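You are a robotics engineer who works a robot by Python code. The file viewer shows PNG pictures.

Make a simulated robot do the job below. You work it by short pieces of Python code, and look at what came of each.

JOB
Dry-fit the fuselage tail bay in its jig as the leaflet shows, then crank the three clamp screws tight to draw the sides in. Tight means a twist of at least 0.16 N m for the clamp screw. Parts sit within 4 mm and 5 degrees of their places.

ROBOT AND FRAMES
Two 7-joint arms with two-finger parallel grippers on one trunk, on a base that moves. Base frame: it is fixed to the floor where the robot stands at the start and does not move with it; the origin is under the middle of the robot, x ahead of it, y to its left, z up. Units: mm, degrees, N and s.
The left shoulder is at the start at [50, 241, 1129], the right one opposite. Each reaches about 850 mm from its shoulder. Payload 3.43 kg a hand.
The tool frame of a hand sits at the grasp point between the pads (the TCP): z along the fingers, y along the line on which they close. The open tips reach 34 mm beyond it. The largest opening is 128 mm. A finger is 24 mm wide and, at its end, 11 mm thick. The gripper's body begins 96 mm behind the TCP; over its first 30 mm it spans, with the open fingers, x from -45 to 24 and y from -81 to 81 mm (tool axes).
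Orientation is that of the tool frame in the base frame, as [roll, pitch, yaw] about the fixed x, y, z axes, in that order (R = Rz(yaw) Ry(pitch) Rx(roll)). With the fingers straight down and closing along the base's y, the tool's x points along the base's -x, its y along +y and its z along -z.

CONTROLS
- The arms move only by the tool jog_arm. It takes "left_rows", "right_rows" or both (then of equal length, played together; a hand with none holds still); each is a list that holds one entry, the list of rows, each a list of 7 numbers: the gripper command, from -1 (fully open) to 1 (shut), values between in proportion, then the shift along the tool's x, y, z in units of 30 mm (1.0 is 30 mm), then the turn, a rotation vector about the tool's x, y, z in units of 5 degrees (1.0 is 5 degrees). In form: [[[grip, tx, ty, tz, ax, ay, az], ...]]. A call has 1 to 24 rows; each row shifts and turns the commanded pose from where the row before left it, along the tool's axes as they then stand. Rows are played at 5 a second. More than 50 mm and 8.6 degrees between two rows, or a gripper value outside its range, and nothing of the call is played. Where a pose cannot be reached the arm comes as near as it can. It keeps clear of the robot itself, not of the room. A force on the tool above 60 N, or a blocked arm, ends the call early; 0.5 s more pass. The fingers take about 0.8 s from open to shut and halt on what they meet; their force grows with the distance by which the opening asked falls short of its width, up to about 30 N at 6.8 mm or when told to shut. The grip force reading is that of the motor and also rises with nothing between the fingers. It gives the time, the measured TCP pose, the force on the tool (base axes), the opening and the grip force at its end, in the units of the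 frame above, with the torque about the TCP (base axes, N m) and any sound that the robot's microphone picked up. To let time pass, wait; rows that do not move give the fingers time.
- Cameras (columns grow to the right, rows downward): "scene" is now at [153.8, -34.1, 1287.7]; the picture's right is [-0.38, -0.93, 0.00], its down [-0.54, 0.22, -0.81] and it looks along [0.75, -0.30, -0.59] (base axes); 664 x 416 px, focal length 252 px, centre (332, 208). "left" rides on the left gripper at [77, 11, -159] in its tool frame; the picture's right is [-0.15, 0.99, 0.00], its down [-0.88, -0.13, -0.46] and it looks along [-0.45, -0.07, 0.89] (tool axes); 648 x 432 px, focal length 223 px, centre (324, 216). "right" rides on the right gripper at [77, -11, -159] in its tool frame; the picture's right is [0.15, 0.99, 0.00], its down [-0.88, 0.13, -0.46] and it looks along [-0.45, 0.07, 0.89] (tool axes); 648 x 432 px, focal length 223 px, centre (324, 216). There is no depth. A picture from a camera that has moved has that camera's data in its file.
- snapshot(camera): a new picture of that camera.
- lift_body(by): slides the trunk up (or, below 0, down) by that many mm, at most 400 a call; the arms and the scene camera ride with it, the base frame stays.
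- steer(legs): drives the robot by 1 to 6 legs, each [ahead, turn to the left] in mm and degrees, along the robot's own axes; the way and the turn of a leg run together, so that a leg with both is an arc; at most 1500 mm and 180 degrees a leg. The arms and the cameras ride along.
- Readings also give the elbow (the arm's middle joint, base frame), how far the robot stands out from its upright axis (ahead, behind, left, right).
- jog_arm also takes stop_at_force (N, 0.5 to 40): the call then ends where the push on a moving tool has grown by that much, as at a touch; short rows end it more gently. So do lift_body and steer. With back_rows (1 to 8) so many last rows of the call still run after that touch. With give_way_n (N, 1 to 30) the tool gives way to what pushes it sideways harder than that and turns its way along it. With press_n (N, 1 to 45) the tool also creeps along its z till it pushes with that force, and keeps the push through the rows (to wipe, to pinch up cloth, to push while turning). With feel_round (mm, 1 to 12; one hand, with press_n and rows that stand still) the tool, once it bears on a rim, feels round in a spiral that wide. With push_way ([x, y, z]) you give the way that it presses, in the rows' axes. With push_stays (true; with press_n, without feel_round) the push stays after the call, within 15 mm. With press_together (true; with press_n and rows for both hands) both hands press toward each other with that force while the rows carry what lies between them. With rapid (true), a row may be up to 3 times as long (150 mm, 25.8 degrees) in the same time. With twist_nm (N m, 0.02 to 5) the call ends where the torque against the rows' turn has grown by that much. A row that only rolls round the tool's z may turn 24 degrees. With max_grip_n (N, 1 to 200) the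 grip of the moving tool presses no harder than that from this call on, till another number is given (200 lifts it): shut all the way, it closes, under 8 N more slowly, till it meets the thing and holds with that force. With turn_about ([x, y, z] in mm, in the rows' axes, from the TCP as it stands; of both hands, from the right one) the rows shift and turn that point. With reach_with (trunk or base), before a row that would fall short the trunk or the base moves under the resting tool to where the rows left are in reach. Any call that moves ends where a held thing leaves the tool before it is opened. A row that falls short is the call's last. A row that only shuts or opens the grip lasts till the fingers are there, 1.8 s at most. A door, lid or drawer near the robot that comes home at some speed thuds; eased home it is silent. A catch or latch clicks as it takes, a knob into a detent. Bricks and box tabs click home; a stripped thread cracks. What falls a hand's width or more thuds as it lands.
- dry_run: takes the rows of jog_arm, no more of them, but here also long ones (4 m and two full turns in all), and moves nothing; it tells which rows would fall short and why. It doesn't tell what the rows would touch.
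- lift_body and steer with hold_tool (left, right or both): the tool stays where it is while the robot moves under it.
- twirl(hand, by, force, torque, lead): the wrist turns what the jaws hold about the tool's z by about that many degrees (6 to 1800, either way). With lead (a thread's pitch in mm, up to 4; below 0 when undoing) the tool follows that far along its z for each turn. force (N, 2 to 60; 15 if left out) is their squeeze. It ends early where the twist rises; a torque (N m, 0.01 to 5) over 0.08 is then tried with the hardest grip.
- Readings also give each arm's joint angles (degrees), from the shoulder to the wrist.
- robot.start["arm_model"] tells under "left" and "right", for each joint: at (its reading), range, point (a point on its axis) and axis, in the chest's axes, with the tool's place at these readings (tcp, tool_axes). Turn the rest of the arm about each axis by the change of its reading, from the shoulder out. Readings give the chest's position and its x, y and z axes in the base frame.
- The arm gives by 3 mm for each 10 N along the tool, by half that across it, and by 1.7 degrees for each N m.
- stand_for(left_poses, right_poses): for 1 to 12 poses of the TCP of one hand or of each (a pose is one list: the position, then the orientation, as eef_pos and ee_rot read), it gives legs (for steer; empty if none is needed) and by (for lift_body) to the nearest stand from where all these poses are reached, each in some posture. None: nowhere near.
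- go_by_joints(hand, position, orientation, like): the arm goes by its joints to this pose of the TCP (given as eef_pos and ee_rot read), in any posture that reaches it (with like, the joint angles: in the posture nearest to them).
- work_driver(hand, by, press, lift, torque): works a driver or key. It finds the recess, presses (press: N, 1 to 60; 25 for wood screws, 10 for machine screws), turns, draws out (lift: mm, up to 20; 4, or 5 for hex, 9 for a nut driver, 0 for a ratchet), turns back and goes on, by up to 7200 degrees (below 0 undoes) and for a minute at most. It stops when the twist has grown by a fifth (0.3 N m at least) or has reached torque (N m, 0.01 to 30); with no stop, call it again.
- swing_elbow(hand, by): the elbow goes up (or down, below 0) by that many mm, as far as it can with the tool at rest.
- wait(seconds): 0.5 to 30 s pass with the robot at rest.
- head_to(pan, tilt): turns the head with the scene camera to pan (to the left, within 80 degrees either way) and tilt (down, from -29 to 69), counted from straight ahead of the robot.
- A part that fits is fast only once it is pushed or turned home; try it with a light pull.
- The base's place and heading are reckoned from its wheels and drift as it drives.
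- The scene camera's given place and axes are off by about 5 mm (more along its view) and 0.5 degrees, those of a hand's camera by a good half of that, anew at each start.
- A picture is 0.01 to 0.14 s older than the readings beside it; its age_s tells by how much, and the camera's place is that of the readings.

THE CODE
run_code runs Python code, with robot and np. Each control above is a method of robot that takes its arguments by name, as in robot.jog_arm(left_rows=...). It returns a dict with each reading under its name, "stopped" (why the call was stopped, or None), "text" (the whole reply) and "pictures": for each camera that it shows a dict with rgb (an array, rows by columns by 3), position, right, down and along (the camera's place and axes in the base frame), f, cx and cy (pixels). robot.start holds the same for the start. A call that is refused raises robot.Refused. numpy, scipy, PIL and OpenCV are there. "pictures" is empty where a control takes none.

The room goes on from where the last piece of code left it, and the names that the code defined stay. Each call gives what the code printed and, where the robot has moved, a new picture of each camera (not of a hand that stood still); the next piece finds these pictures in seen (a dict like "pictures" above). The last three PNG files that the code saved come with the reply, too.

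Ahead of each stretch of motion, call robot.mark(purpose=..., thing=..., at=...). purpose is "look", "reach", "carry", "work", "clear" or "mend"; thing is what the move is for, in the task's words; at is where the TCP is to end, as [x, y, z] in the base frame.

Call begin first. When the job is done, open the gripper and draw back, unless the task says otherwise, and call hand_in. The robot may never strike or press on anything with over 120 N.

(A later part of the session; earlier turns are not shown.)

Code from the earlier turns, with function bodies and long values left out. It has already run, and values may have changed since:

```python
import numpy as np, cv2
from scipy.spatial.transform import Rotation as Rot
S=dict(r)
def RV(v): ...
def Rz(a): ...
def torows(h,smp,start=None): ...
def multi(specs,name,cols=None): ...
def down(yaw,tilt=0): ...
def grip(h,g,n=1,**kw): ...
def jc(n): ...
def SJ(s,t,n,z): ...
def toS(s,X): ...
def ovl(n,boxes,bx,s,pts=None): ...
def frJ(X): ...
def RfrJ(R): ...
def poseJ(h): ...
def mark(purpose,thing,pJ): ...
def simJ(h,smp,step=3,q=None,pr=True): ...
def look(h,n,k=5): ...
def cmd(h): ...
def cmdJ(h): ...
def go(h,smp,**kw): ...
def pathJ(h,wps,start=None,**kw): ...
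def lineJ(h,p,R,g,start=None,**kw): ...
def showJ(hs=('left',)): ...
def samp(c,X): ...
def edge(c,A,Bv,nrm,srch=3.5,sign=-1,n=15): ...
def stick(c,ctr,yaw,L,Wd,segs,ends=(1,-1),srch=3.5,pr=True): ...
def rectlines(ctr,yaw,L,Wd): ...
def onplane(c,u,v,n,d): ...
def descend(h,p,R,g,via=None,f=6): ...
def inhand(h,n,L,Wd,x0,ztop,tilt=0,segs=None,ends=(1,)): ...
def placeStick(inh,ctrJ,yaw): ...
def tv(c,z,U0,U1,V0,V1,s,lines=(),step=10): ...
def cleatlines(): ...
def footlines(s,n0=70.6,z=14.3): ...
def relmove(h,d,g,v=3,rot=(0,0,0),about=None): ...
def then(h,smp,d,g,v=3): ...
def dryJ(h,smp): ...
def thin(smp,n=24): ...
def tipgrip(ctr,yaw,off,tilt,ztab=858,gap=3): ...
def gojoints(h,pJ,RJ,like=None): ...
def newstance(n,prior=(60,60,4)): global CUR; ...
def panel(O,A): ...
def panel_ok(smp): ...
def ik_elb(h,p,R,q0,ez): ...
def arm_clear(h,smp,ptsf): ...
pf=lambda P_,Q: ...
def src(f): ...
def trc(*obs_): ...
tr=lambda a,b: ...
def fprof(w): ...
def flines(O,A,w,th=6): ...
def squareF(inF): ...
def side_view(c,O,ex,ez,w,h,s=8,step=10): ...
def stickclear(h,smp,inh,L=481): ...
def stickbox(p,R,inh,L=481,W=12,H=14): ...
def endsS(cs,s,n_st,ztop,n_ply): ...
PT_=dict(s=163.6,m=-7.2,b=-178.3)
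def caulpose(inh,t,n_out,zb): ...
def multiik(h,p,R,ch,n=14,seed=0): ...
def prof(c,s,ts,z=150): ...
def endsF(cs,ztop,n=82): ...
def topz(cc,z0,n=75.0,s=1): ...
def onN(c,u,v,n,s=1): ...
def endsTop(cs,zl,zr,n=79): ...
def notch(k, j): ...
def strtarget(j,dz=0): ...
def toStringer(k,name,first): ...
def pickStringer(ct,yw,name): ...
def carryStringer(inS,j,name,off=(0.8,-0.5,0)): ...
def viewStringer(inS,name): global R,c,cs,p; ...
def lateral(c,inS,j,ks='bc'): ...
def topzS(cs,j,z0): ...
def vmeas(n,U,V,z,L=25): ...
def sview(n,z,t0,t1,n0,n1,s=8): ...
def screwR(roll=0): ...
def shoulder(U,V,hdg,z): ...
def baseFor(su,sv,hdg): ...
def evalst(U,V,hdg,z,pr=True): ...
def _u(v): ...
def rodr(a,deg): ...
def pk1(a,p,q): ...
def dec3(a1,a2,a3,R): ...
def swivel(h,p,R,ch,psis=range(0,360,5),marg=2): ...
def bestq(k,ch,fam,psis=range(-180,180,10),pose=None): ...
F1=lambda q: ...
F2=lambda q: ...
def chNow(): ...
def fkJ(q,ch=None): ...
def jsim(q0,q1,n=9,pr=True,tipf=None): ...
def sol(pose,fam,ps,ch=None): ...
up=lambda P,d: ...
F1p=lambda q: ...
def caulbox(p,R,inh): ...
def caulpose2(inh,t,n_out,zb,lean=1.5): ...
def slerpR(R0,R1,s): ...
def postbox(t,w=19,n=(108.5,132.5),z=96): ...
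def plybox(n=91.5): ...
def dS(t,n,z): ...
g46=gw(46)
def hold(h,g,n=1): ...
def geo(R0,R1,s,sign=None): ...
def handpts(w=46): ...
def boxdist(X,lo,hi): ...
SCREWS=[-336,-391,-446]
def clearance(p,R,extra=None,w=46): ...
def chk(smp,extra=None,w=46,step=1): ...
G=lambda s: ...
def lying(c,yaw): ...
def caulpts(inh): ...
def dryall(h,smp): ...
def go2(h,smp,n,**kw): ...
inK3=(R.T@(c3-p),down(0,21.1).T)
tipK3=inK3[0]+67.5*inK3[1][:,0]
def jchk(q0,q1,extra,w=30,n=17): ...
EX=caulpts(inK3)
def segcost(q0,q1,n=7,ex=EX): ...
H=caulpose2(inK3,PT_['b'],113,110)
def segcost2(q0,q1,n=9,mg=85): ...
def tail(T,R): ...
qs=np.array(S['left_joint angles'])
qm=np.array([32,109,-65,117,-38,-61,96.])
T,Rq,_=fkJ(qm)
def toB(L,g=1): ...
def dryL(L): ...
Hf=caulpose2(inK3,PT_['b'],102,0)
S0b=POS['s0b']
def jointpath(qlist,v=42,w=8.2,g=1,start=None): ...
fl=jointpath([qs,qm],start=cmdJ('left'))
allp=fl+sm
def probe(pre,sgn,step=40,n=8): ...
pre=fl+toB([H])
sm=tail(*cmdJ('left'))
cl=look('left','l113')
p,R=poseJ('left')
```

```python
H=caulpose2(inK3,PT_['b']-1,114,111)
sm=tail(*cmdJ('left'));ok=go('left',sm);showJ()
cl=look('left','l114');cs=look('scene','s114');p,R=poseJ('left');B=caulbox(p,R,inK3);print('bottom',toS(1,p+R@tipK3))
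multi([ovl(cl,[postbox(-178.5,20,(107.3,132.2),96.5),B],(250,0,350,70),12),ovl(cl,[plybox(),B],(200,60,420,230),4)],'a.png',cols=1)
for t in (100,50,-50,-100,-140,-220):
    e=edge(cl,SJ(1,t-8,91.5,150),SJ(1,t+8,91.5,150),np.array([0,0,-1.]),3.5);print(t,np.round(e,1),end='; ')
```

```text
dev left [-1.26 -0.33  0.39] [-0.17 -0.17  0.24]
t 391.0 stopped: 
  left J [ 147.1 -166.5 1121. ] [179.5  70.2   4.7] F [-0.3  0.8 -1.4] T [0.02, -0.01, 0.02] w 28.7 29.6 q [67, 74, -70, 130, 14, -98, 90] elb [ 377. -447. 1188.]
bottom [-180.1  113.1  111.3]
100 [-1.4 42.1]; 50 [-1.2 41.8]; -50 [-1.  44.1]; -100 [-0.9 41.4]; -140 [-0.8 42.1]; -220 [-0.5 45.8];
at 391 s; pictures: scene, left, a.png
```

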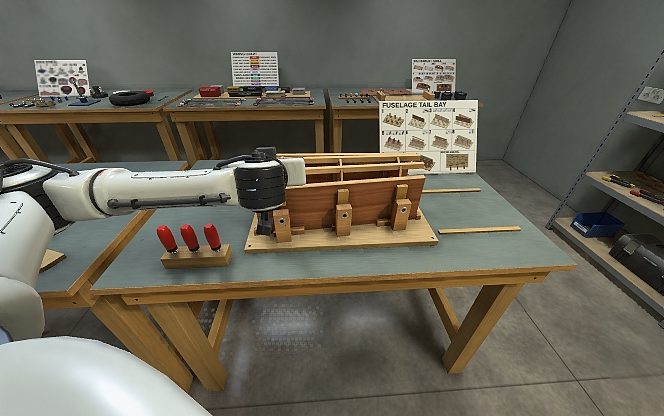

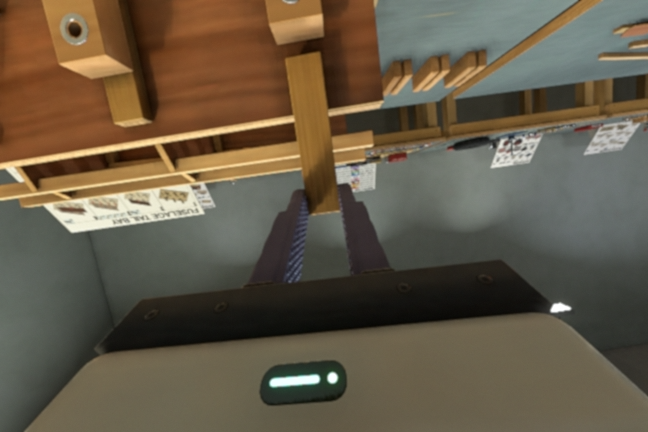

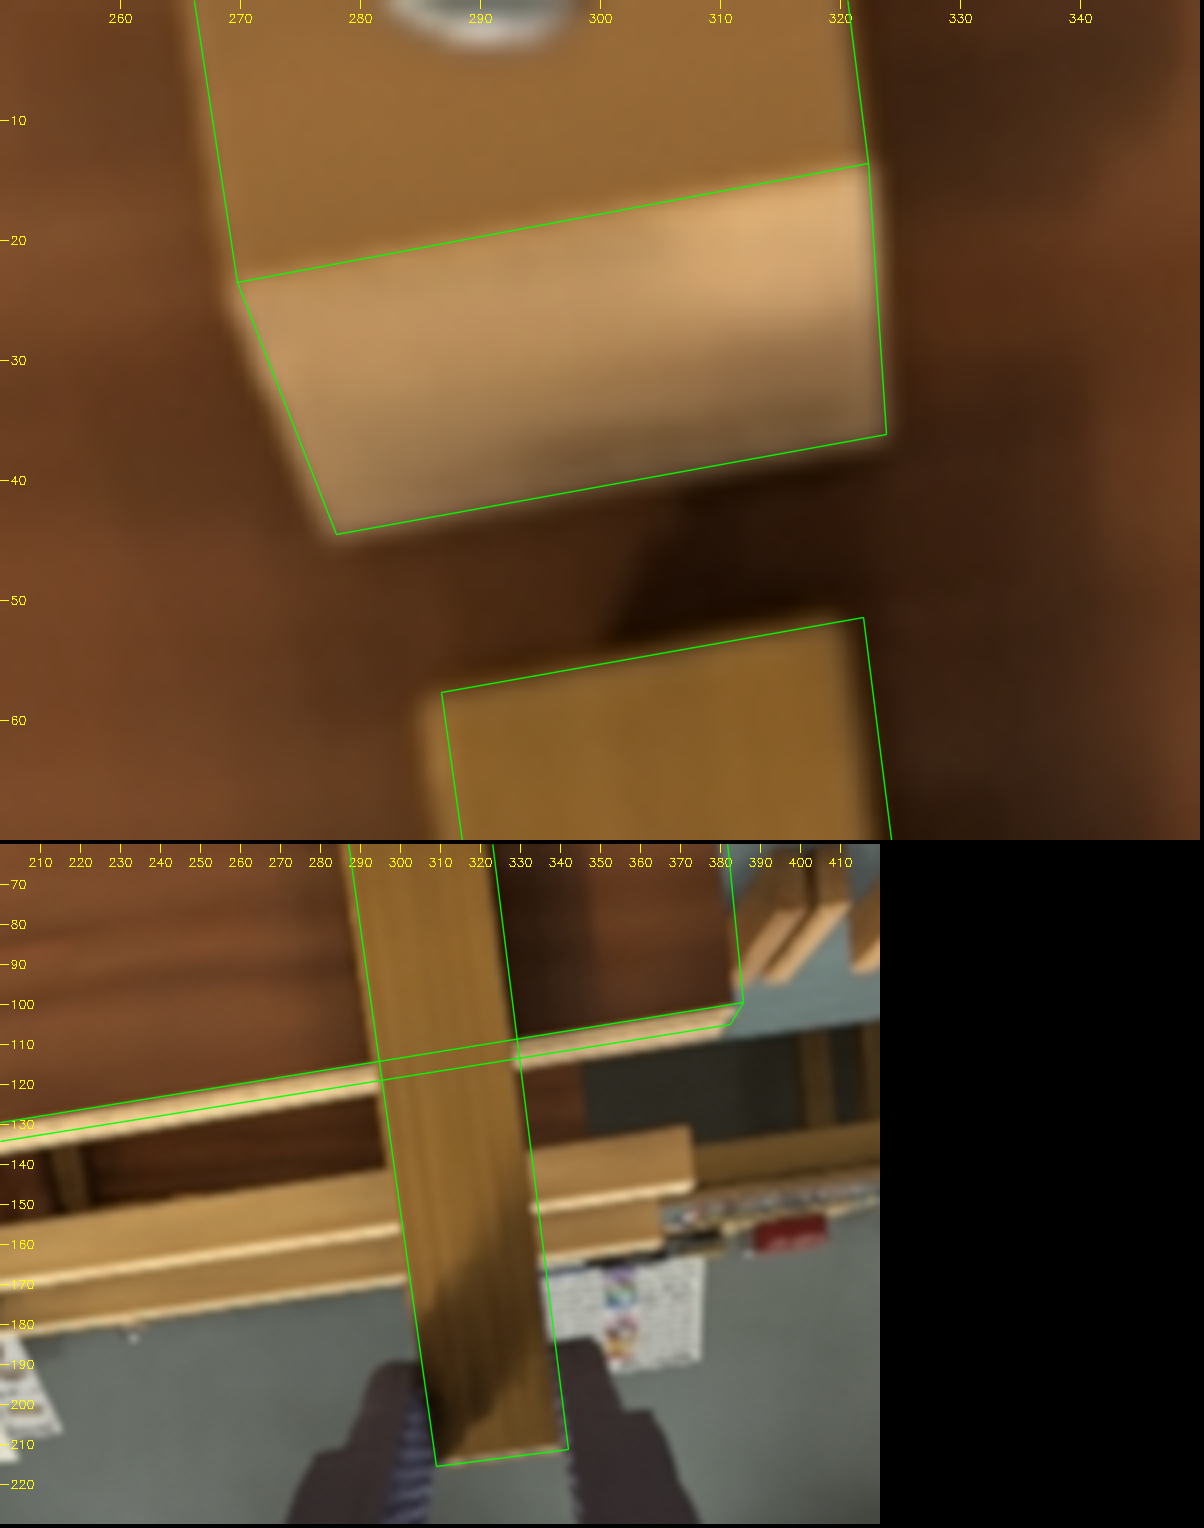

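```python
tK=-179.6
w1=caulpose2(inK3,tK,104.6,104);w2=caulpose2(inK3,tK,103.8,80);w3=caulpose2(inK3,tK,102.8,24)
smp=lineJ('left',*w1,1,v=7);smp+=lineJ('left',*w2,1,v=8,start=w1);smp+=lineJ('left',*w3,1,v=8,start=w2)
ok=go('left',smp,stop_at_force=4);showJ()
cl=look('left','l115');p,R=poseJ('left');B=caulbox(p,R,inK3);print('bottom',toS(1,p+R@tipK3))
multi([ovl(cl,[postbox(-178.3,20,(107.3,132.2),97.5),B],(220,0,400,230),5)],'a.png')
```

```text
dev left [-1.27  1.07  0.24] [-0.15  0.09  0.08]
t 395.0 stopped: 
  left J [ 136.  -166.3 1033.8] [179.6  70.5   4.7] F [-0.2 -0.1 -0.1] T [-0.01, -0.03, -0.01] w 28.7 29.7 q [57, 72, -77, 123, 2, -92, 100] elb [ 379. -440. 1167.]
bottom [-178.8  101.4   24.3]
at 395 s; pictures: scene, left, a.png
```

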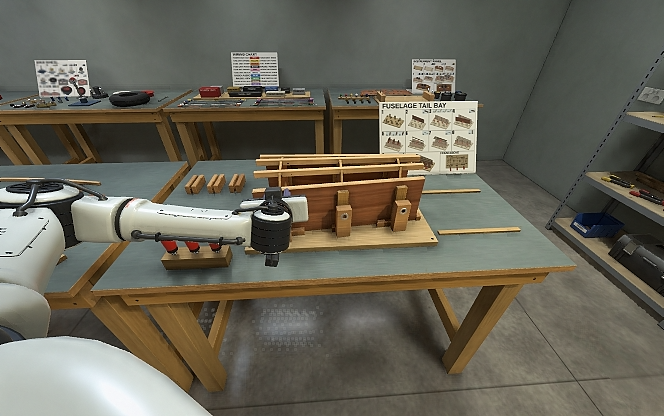

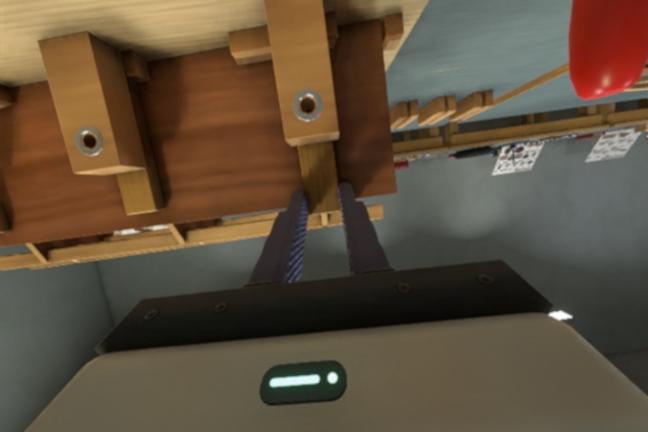

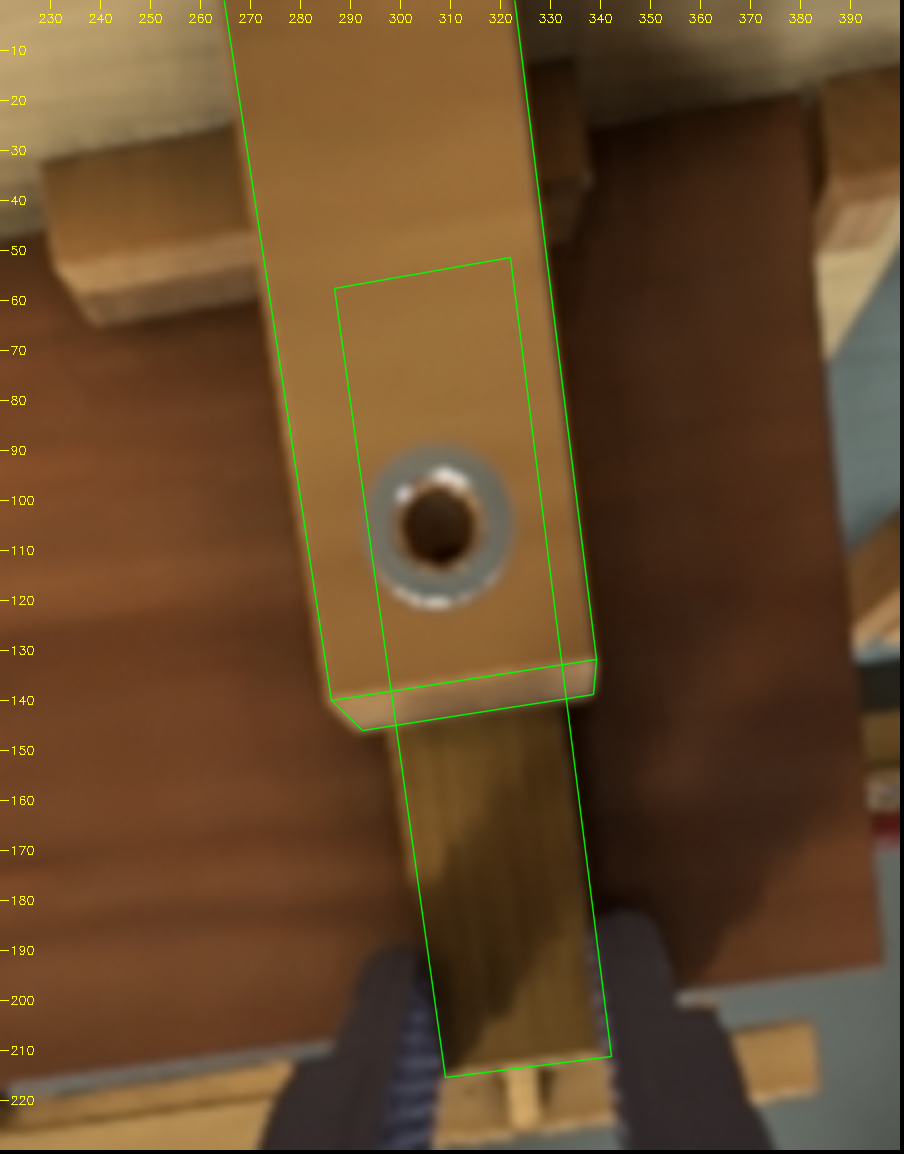

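```python
smp=relmove('left',dS(0,0,-8),1,v=4);smp=then('left',smp,dS(0,0,-18),1,v=3)
ok=go('left',smp,stop_at_force=4);showJ()
cl=look('left','l116');p,R=poseJ('left');B=caulbox(p,R,inK3);print('bottom',toS(1,p+R@tipK3))
multi([ovl(cl,[postbox(-178.3,20,(107.3,132.2),97.5),B],(220,0,400,240),5)],'a.png')
```

```text
t 397.3 stopped: stopped in row 8 (left hand): the force on the tool changed 
  left J [ 135.6 -167.8 1011.1] [179.7  70.6   4.9] F [-0.2  0.5  0.8] T [-0.02, 0.01, -0.04] w 28.7 30.2 q [55, 70, -78, 121, -1, -90, 103] elb [ 378. -437. 1159.]
bottom [-180.2  100.7    1.6]
at 397 s; pictures: scene, left, a.png
```

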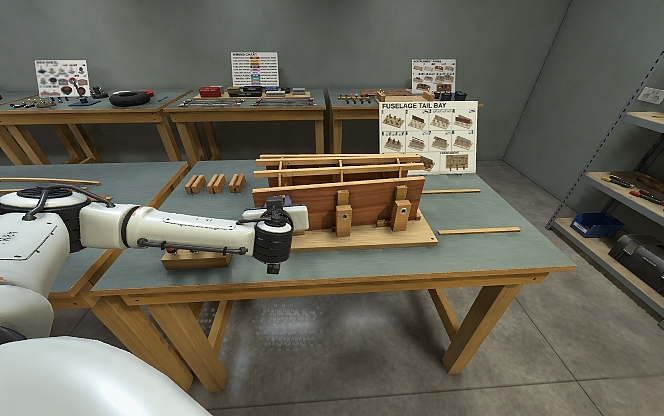

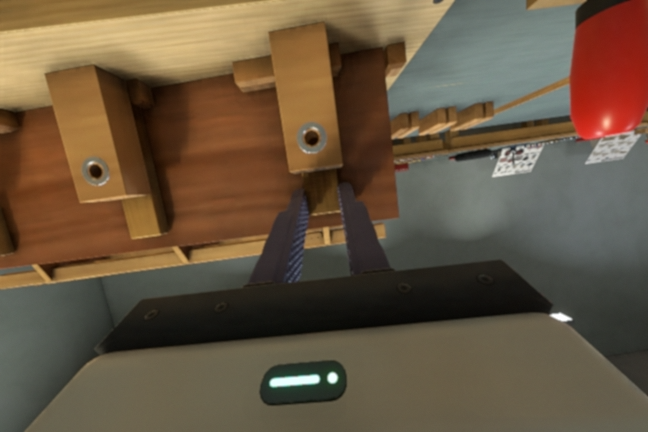

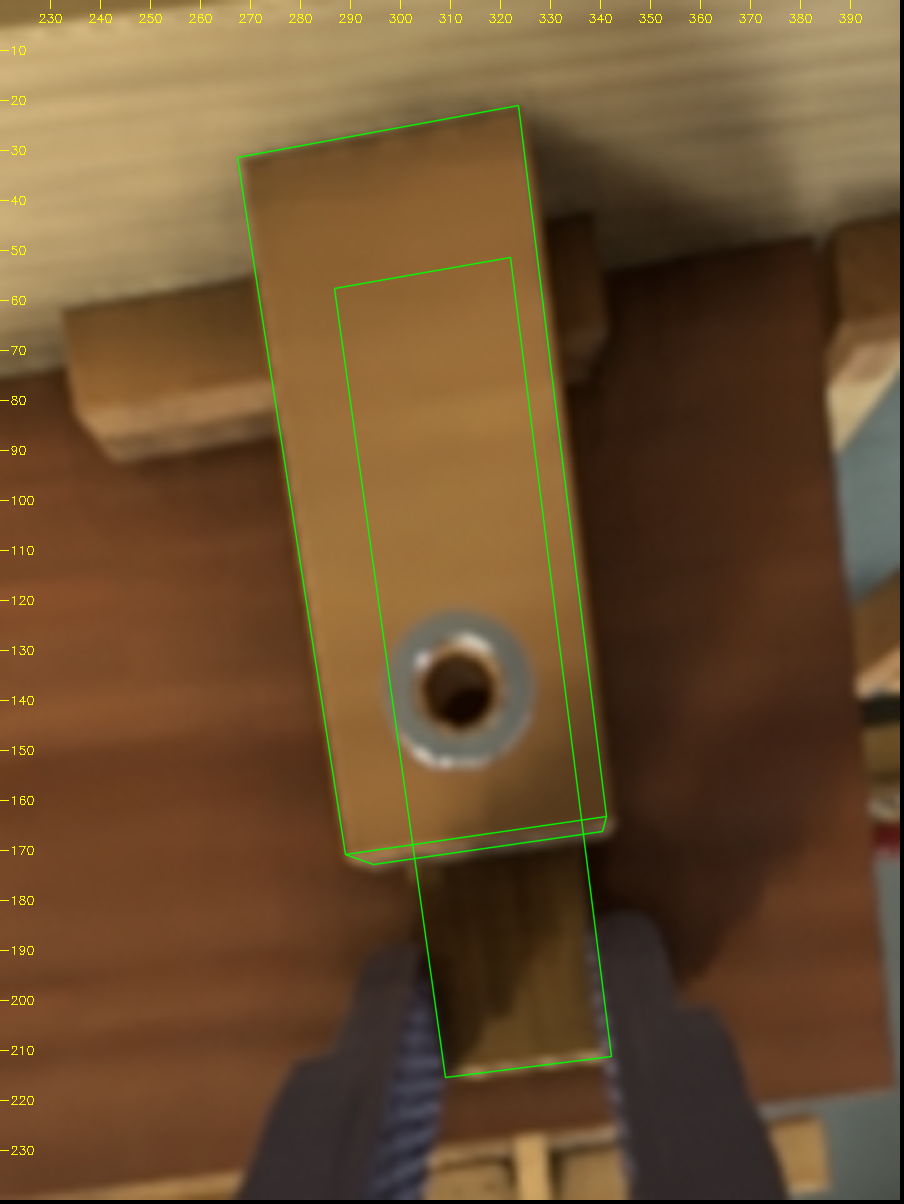

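```python
p,R=poseJ('left');mark('clear','third caul',p-42*R[:,2])
grip('left',g46);cl=look('left','l117')
def circ(c,r,z,n=16): 
    P=[np.array([c[0]+r*np.cos(a),c[1]+r*np.sin(a),z]) for a in np.linspace(0,2*np.pi,n+1)];return list(zip(P[:-1],P[1:]))
def scr(c): return circ(c,9,983)+circ(c,16,957)+circ(c,11,912)+[(np.array([*c,983.]),np.array([*c,898.]))]
LS=sum([scr((179.7,v)) for v in SCREWS],[])
multi([(cl,(500,0,648,170),5,dict(lines=LS)),(jc('l110'),(500,210,648,330),6,dict(lines=LS)),(jc('l112'),(400,210,570,290),5,dict(lines=LS)),(jc('s110'),(150,215,235,275),10,dict(lines=LS))],'a.png',cols=2)
multi([(cl,(220,0,400,240),4,{}),(jc('l111'),(560,240,648,400),6,{})],'b.png')
```

```text
at 398 s; pictures: scene, left, a.png, b.png
```

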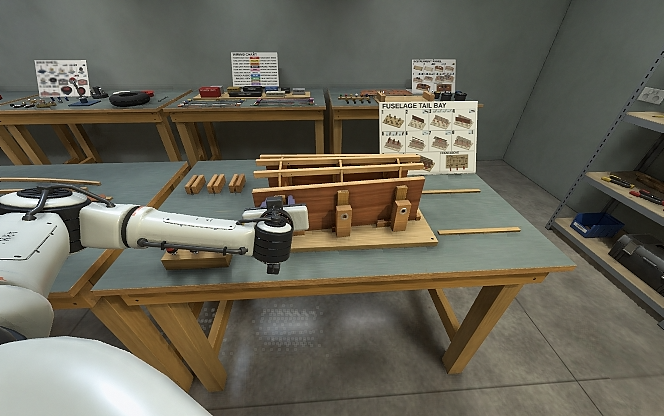

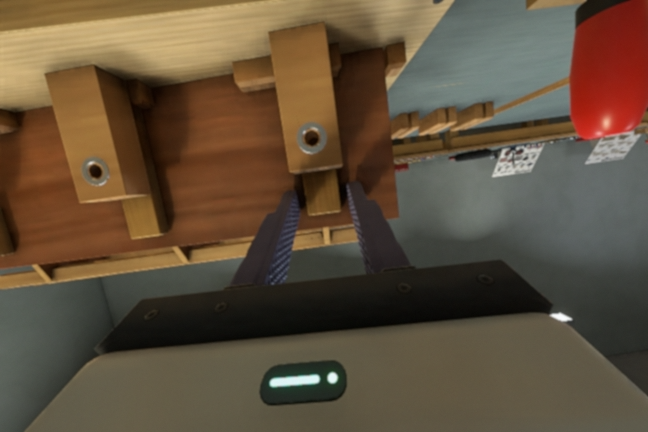

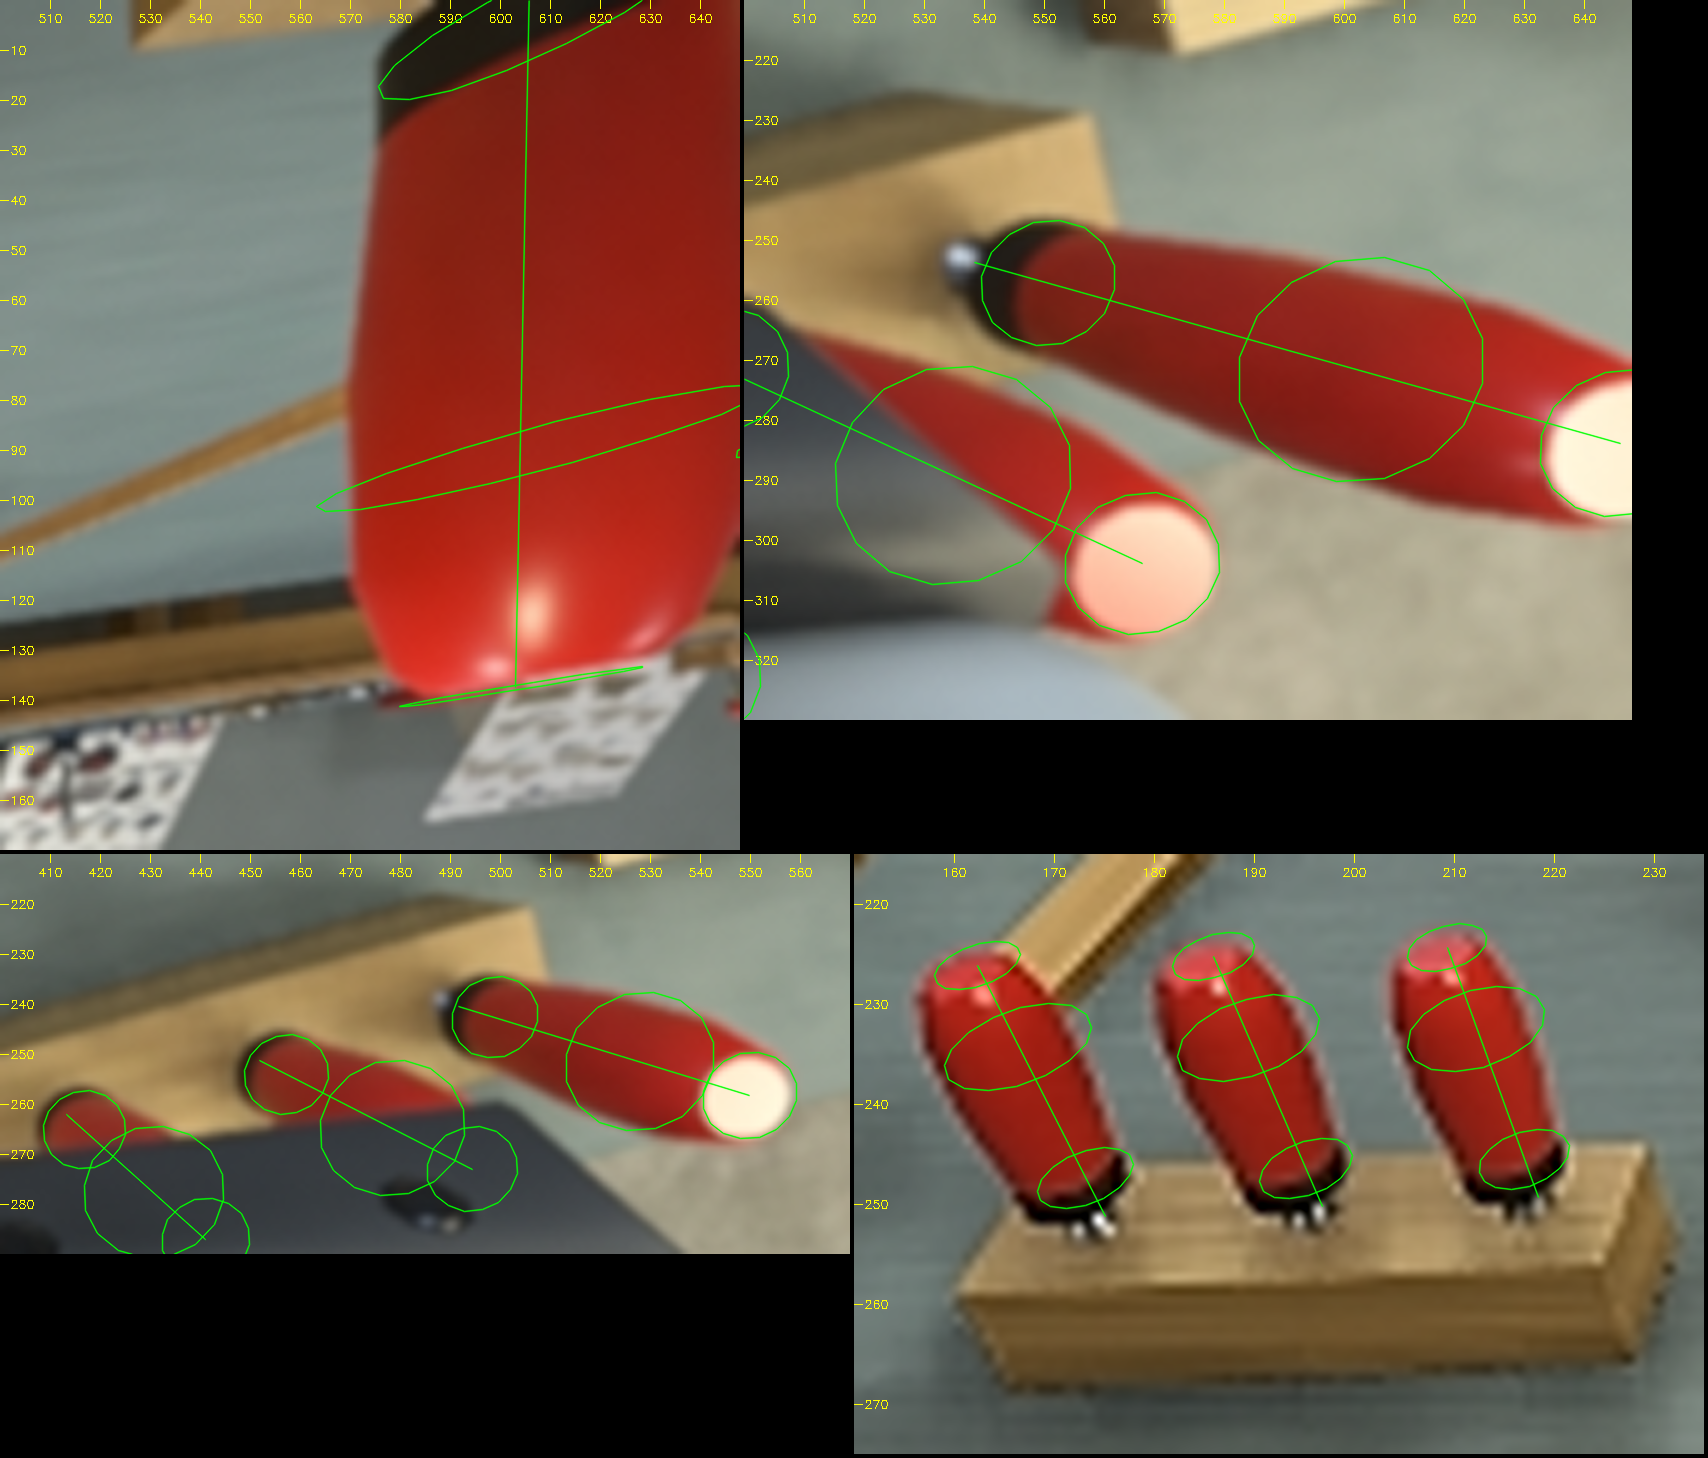

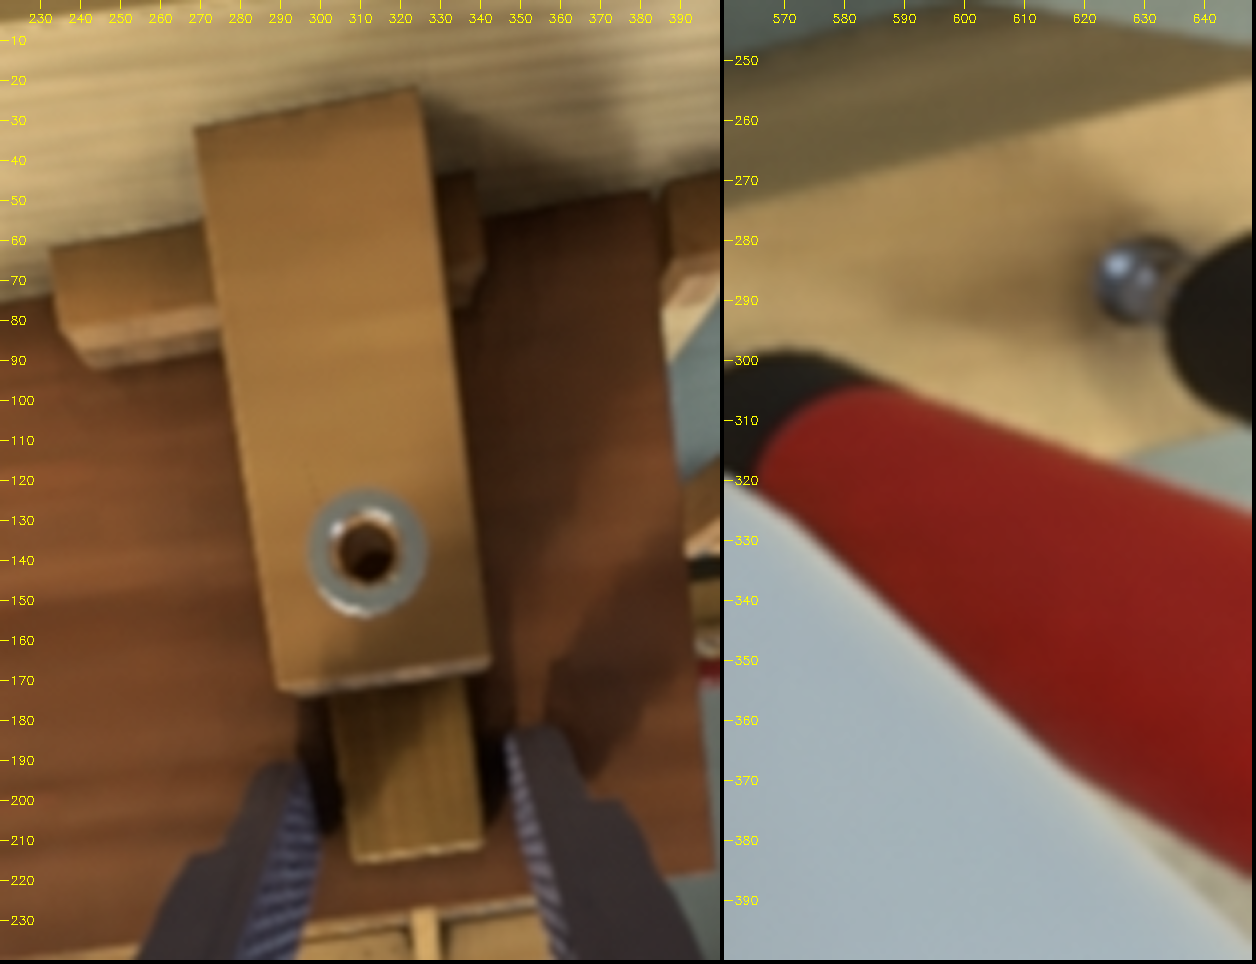

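```python
p0,R0=cmdJ('left');pa=p0-42*R0[:,2]
Ps=np.array([179.7,-336,970.]);Rs=down(85,0);Ph=Ps+[0,0,62]
s0=lineJ('left',pa,R0,g46,v=22)
wps=[(np.array([200,-215,1065.]),slerpR(R0,Rs,.4),g46),(np.array([186,-320,1065.]),slerpR(R0,Rs,.9),g46),(Ph,Rs,g46)]
smp=pathJ('left',wps,v=34,w=8,start=(pa,R0),ease=False)
print(len(smp));o=simJ('left',s0+smp,step=2);chk(s0+smp);print(dryJ('left',s0+smp+toB([(Ps,Rs)])))
```

```text
13
0 [ 55  71 -78 125  -1 -94 103] 0.0 tcp [ 155. -166. 1018.] elb [ 378. -440. 1160.]
2 [  56   71  -74  130    7 -102  105] 0.0 tcp [ 180. -174. 1033.] elb [ 376. -438. 1163.]
4 [  59   71  -66  130   24 -108  111] 0.0 tcp [ 189. -193. 1048.] elb [ 375. -439. 1174.]
6 [  62   73  -59  127   41 -111  117] 0.0 tcp [ 197. -215. 1061.] elb [ 378. -447. 1186.]
8 [  63   78  -53  121   55 -110  122] 0.0 tcp [ 196. -244. 1065.] elb [ 389. -465. 1200.]
10 [  63   83  -50  112   68 -106  124] 0.0 tcp [ 192. -276. 1065.] elb [ 403. -484. 1213.]
12 [  63   87  -49  102   79 -104  124] 0.0 tcp [ 187. -308. 1061.] elb [ 416. -497. 1223.]
14 [ 60  89 -52  90  90 -98 123] 0.0 tcp [ 180. -336. 1032.] elb [ 425. -505. 1226.]
0 [ 155 -166 1018] cauls 20 | 1 [ 175 -164 1025] posts 33 | 2 [ 180 -174 1033] cauls 36 | 3 [ 185 -184 1040] cauls 41 | 4 [ 189 -193 1048] cauls 46 | 5 [ 194 -203 1055] cauls 51 | 6 [ 197 -215 1061] cauls 55 | 7 [ 197 -229 1064] side 55 | 8 [ 196 -244 1065] side 52 | 9 [ 194 -260 1065] side 51 | 10 [ 192 -276 1065] screws 49 | 11 [ 190 -293 1065] screws 48 | 12 [ 187 -308 1061] screws 44 | 13 [ 184 -323 1054] screws 38 | 14 [ 180 -336 1032] screws 21 | 
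every row is in reach
at 398 s; pictures: scene
```

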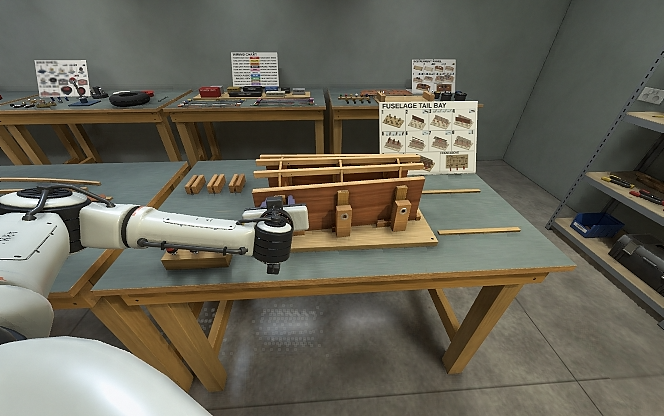

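```python
ok=go('left',s0)
mark('reach','first clamp screw',Ps)
smp=pathJ('left',wps,v=34,w=8,ease=False);ok=ok and go('left',smp);showJ()
cl=look('left','l118');cs=look('scene','s118')
def scr(c): return circ(c,8.5,983)+circ(c,14.7,957)+circ(c,11.3,912)+[(np.array([*c,983.]),np.array([*c,898.]))]
LS=sum([scr((179.7,v)) for v in SCREWS],[])
p,R=poseJ('left')
multi([(cl,(270,150,380,290),7,dict(lines=LS)),(cs,(170,160,250,275),8,dict(lines=LS+[(p-60*R[:,2],p+34*R[:,2])]))],'a.png')
```

```text
dev left [ 3.51 -0.61 -2.05] [ 0.03  0.02 -0.07]
 dev left [-1.31  0.59  0.68] [ 0.27 -0.3  -0.12]
t 402.0 stopped: 
  left J [ 178.4 -335.4 1032.7] [179.7  -0.3  84.9] F [0.1 0.1 0.6] T [0.01, 0.02, 0.04] w 45.7 0.1 q [55, 89, -47, 89, 89, -98, 123] elb [ 425. -504. 1225.]
at 402 s; pictures: scene, left, a.png
```

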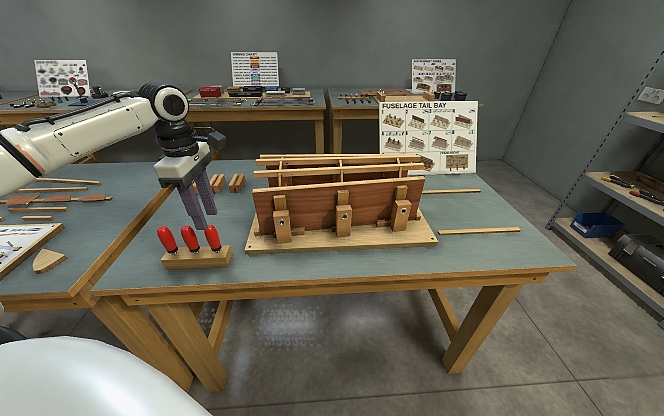

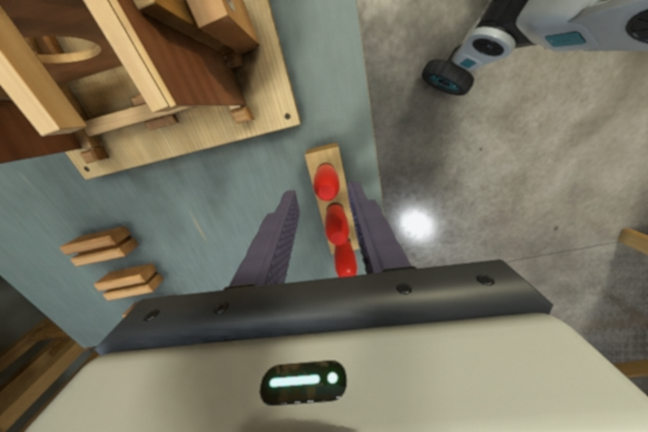

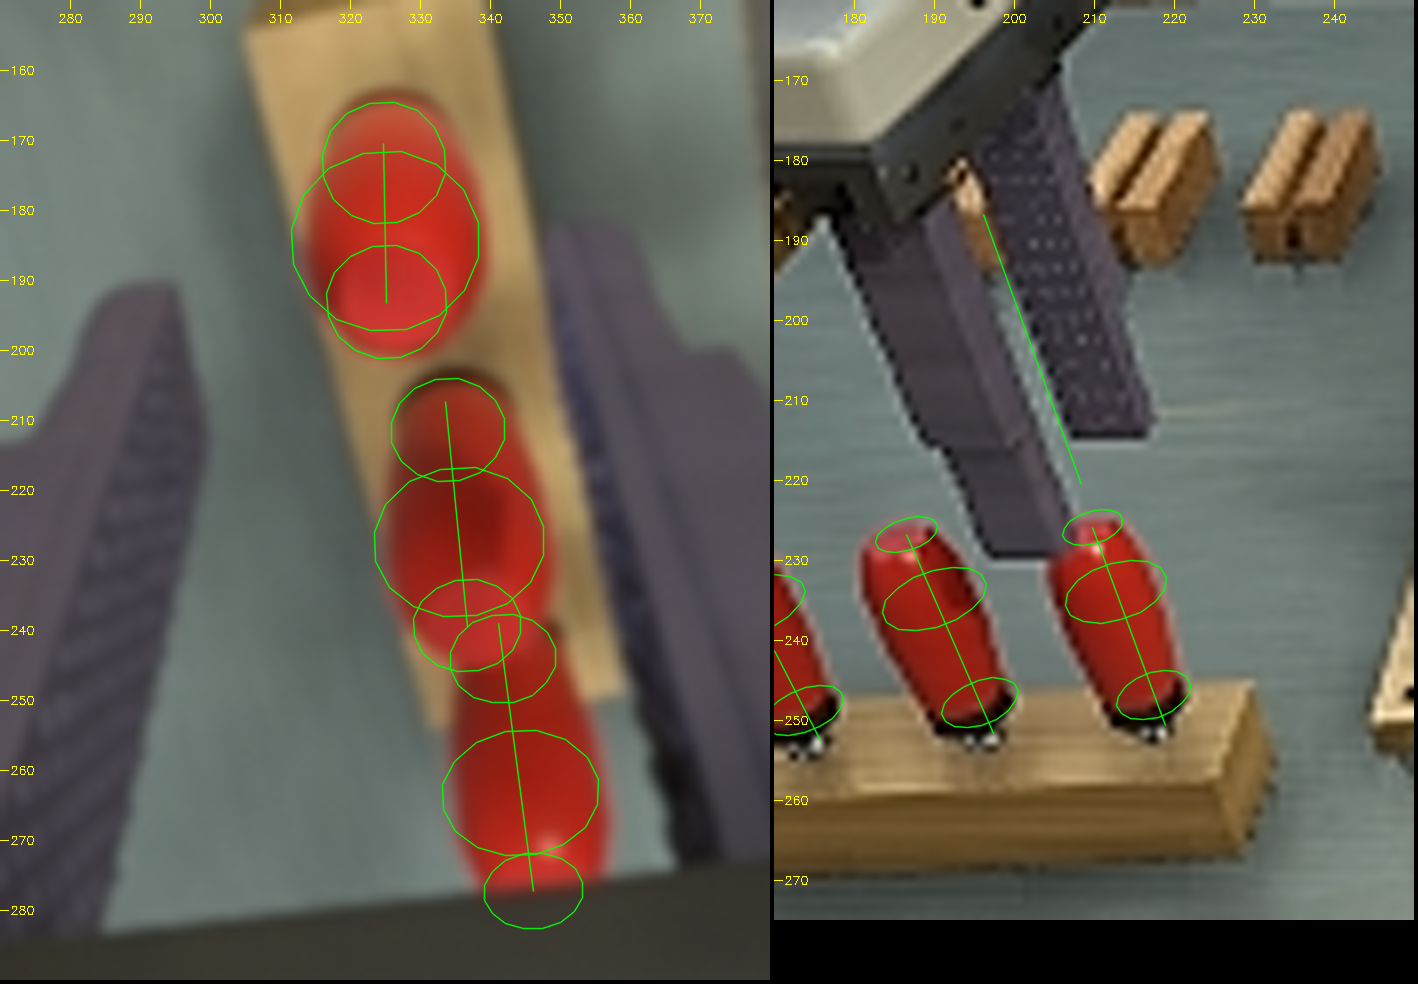

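```python
Ps=np.array([181.9,-335.6,970.])
smp=lineJ('left',Ps+[0,0,44],Rs,g46,v=12);smp+=lineJ('left',Ps,Rs,g46,v=12,start=(Ps+[0,0,44],Rs))
ok=go('left',smp);showJ()
cl=look('left','l119');cs=look('scene','s119');p,R=poseJ('left')
def scrT(p,R,top=13):  # screw on the tool axis, handle top this far behind the TCP
    f=lambda r,z:[(p+R@np.array([r*np.cos(a),r*np.sin(a)-0.8,z]),p+R@np.array([r*np.cos(a+.393),r*np.sin(a+.393)-0.8,z])) for a in np.arange(0,6.28,.393)]
    return f(8.5,-top)+f(14.7,26-top)+f(11.3,71-top)
multi([(cl,(270,150,380,290),7,dict(lines=scrT(p,R,983-p[2]))),(cs,(170,180,250,275),9,dict(lines=[(p-60*R[:,2],p+64*R[:,2])]))],'a.png')
```

```text
dev left [-0.87 -0.35  0.08] [-0.04 -0.09 -0.26]
t 403.5 stopped: 
  left J [ 181.  -335.9  970.1] [179.9   0.   84.7] F [-0.1 -0.3 -0.4] T [0.0, -0.01, 0.0] w 45.7 0.1 q [48, 90, -52, 91, 90, -86, 123] elb [ 429. -506. 1225.]
at 403 s; pictures: scene, left, a.png
```

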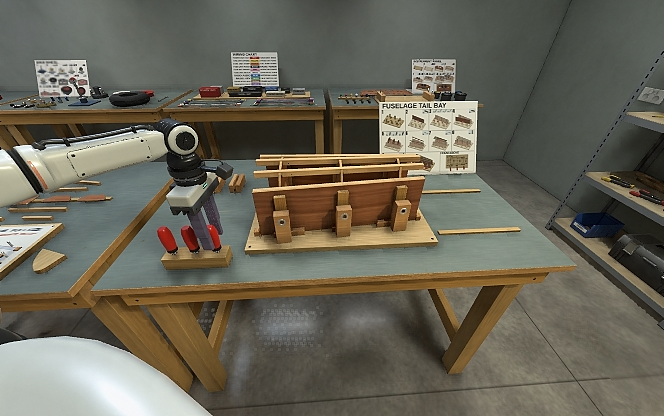

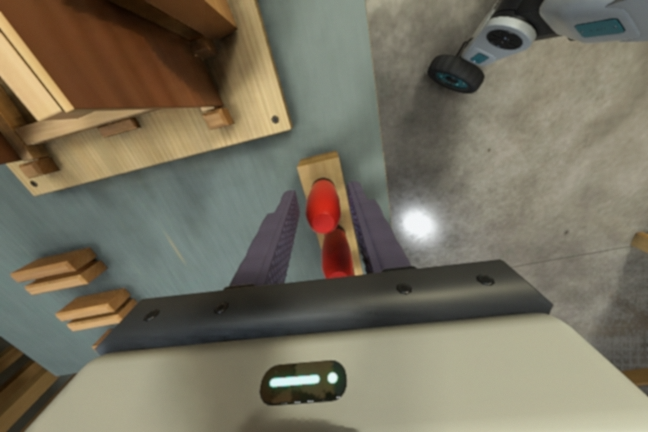

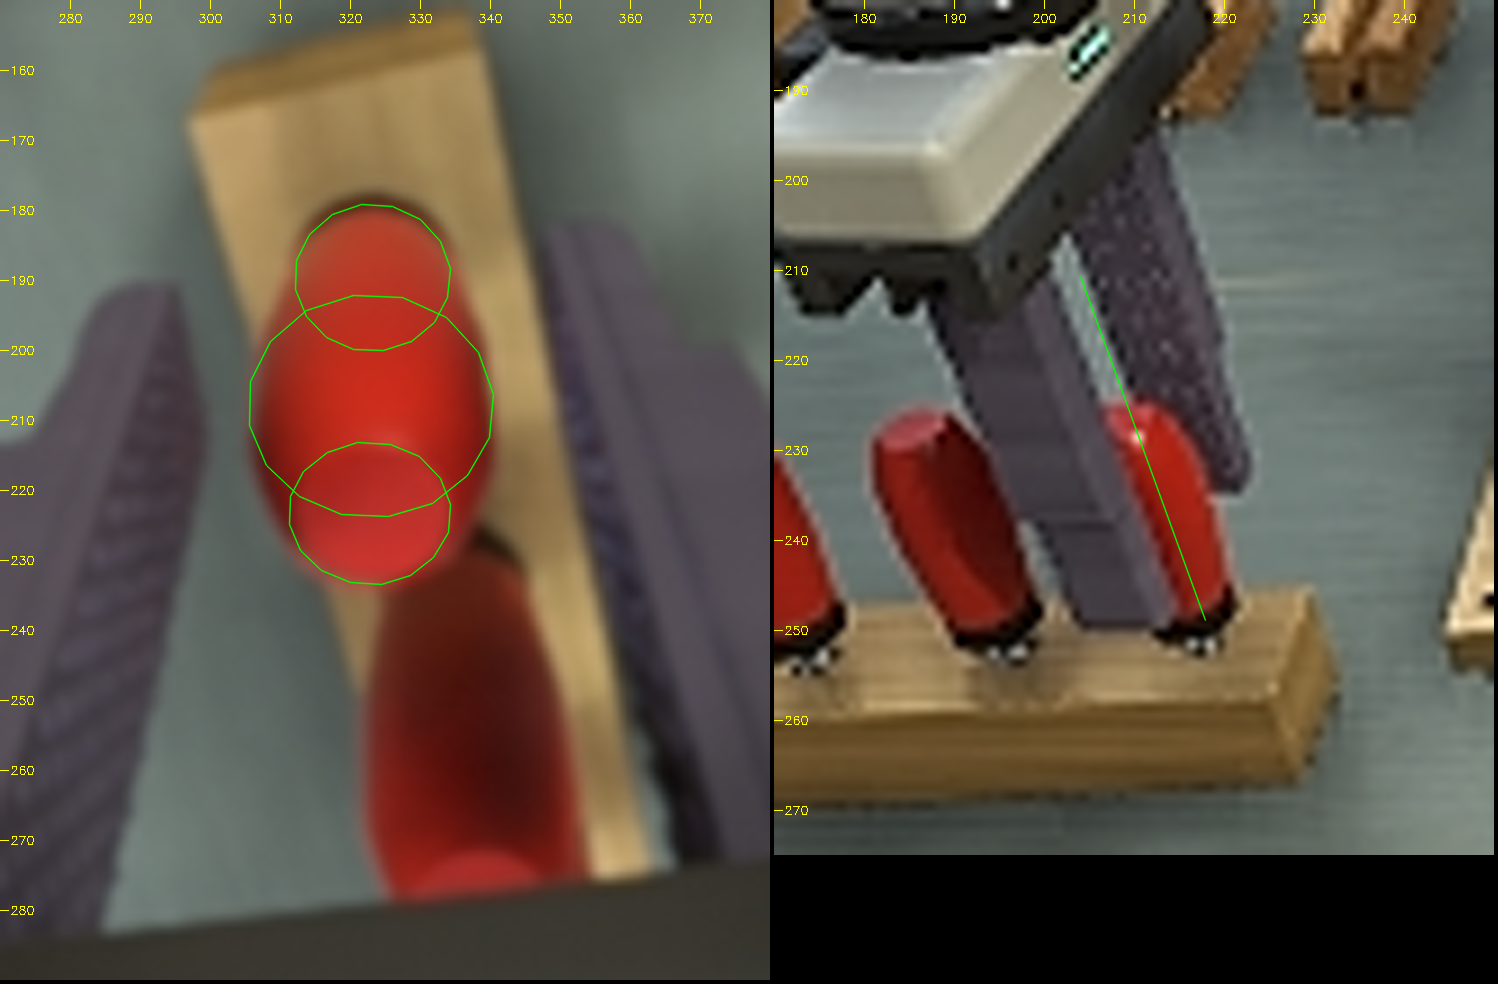

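```python
grip('left',1);showJ()
F0=np.array(S['left_wrist_force'])
mark('carry','first clamp screw',SJ(1,PT_['m'],132.5+112,77))
smp=relmove('left',[0,0,42],1,v=5);ok=go('left',smp,stop_at_force=8);showJ()
if ok:
    smp=relmove('left',[0,0,36],1,v=14);go('left',smp);showJ()
cl=look('left','l120');cs=look('scene','s120');p,R=poseJ('left')
multi([(cl,(270,140,380,280),7,dict(lines=scrT(p,R,13))),(cs,(170,160,250,275),9,dict(lines=[(p-60*R[:,2],p+110*R[:,2])]))],'a.png')
```

```text
t 404.8 stopped: 
  left J [ 181.5 -336.3  969.9] [179.9   0.   84.8] F [ 0.7 -0.6 -0.3] T [-0.02, -0.0, 0.0] w 28.2 29.9 q [48, 90, -52, 91, 90, -86, 123] elb [ 428. -505. 1227.]
 dev left [0.31 0.98 0.53] [ 0.04 -0.05 -0.13]
t 407.1 stopped: 
  left J [ 181.9 -334.7 1012.6] [179.9  -0.   84.8] F [-0.3 -0.9 -0.5] T [0.02, 0.0, -0.04] w 28.2 30.1 q [52, 90, -48, 91, 90, -94, 124] elb [ 427. -507. 1231.]
 dev left [-0.72  0.03 -0.55] [ 0.04 -0.09 -0.05]
t 408.1 stopped: 
  left J [ 181.  -335.4 1047.7] [179.9  -0.1  84.8] F [-0.4 -0.4 -1.4] T [0.01, 0.01, -0.01] w 28.2 29.8 q [55, 88, -44, 90, 89, -101, 123] elb [ 424. -504. 1226.]
at 408 s; pictures: scene, left, a.png
```

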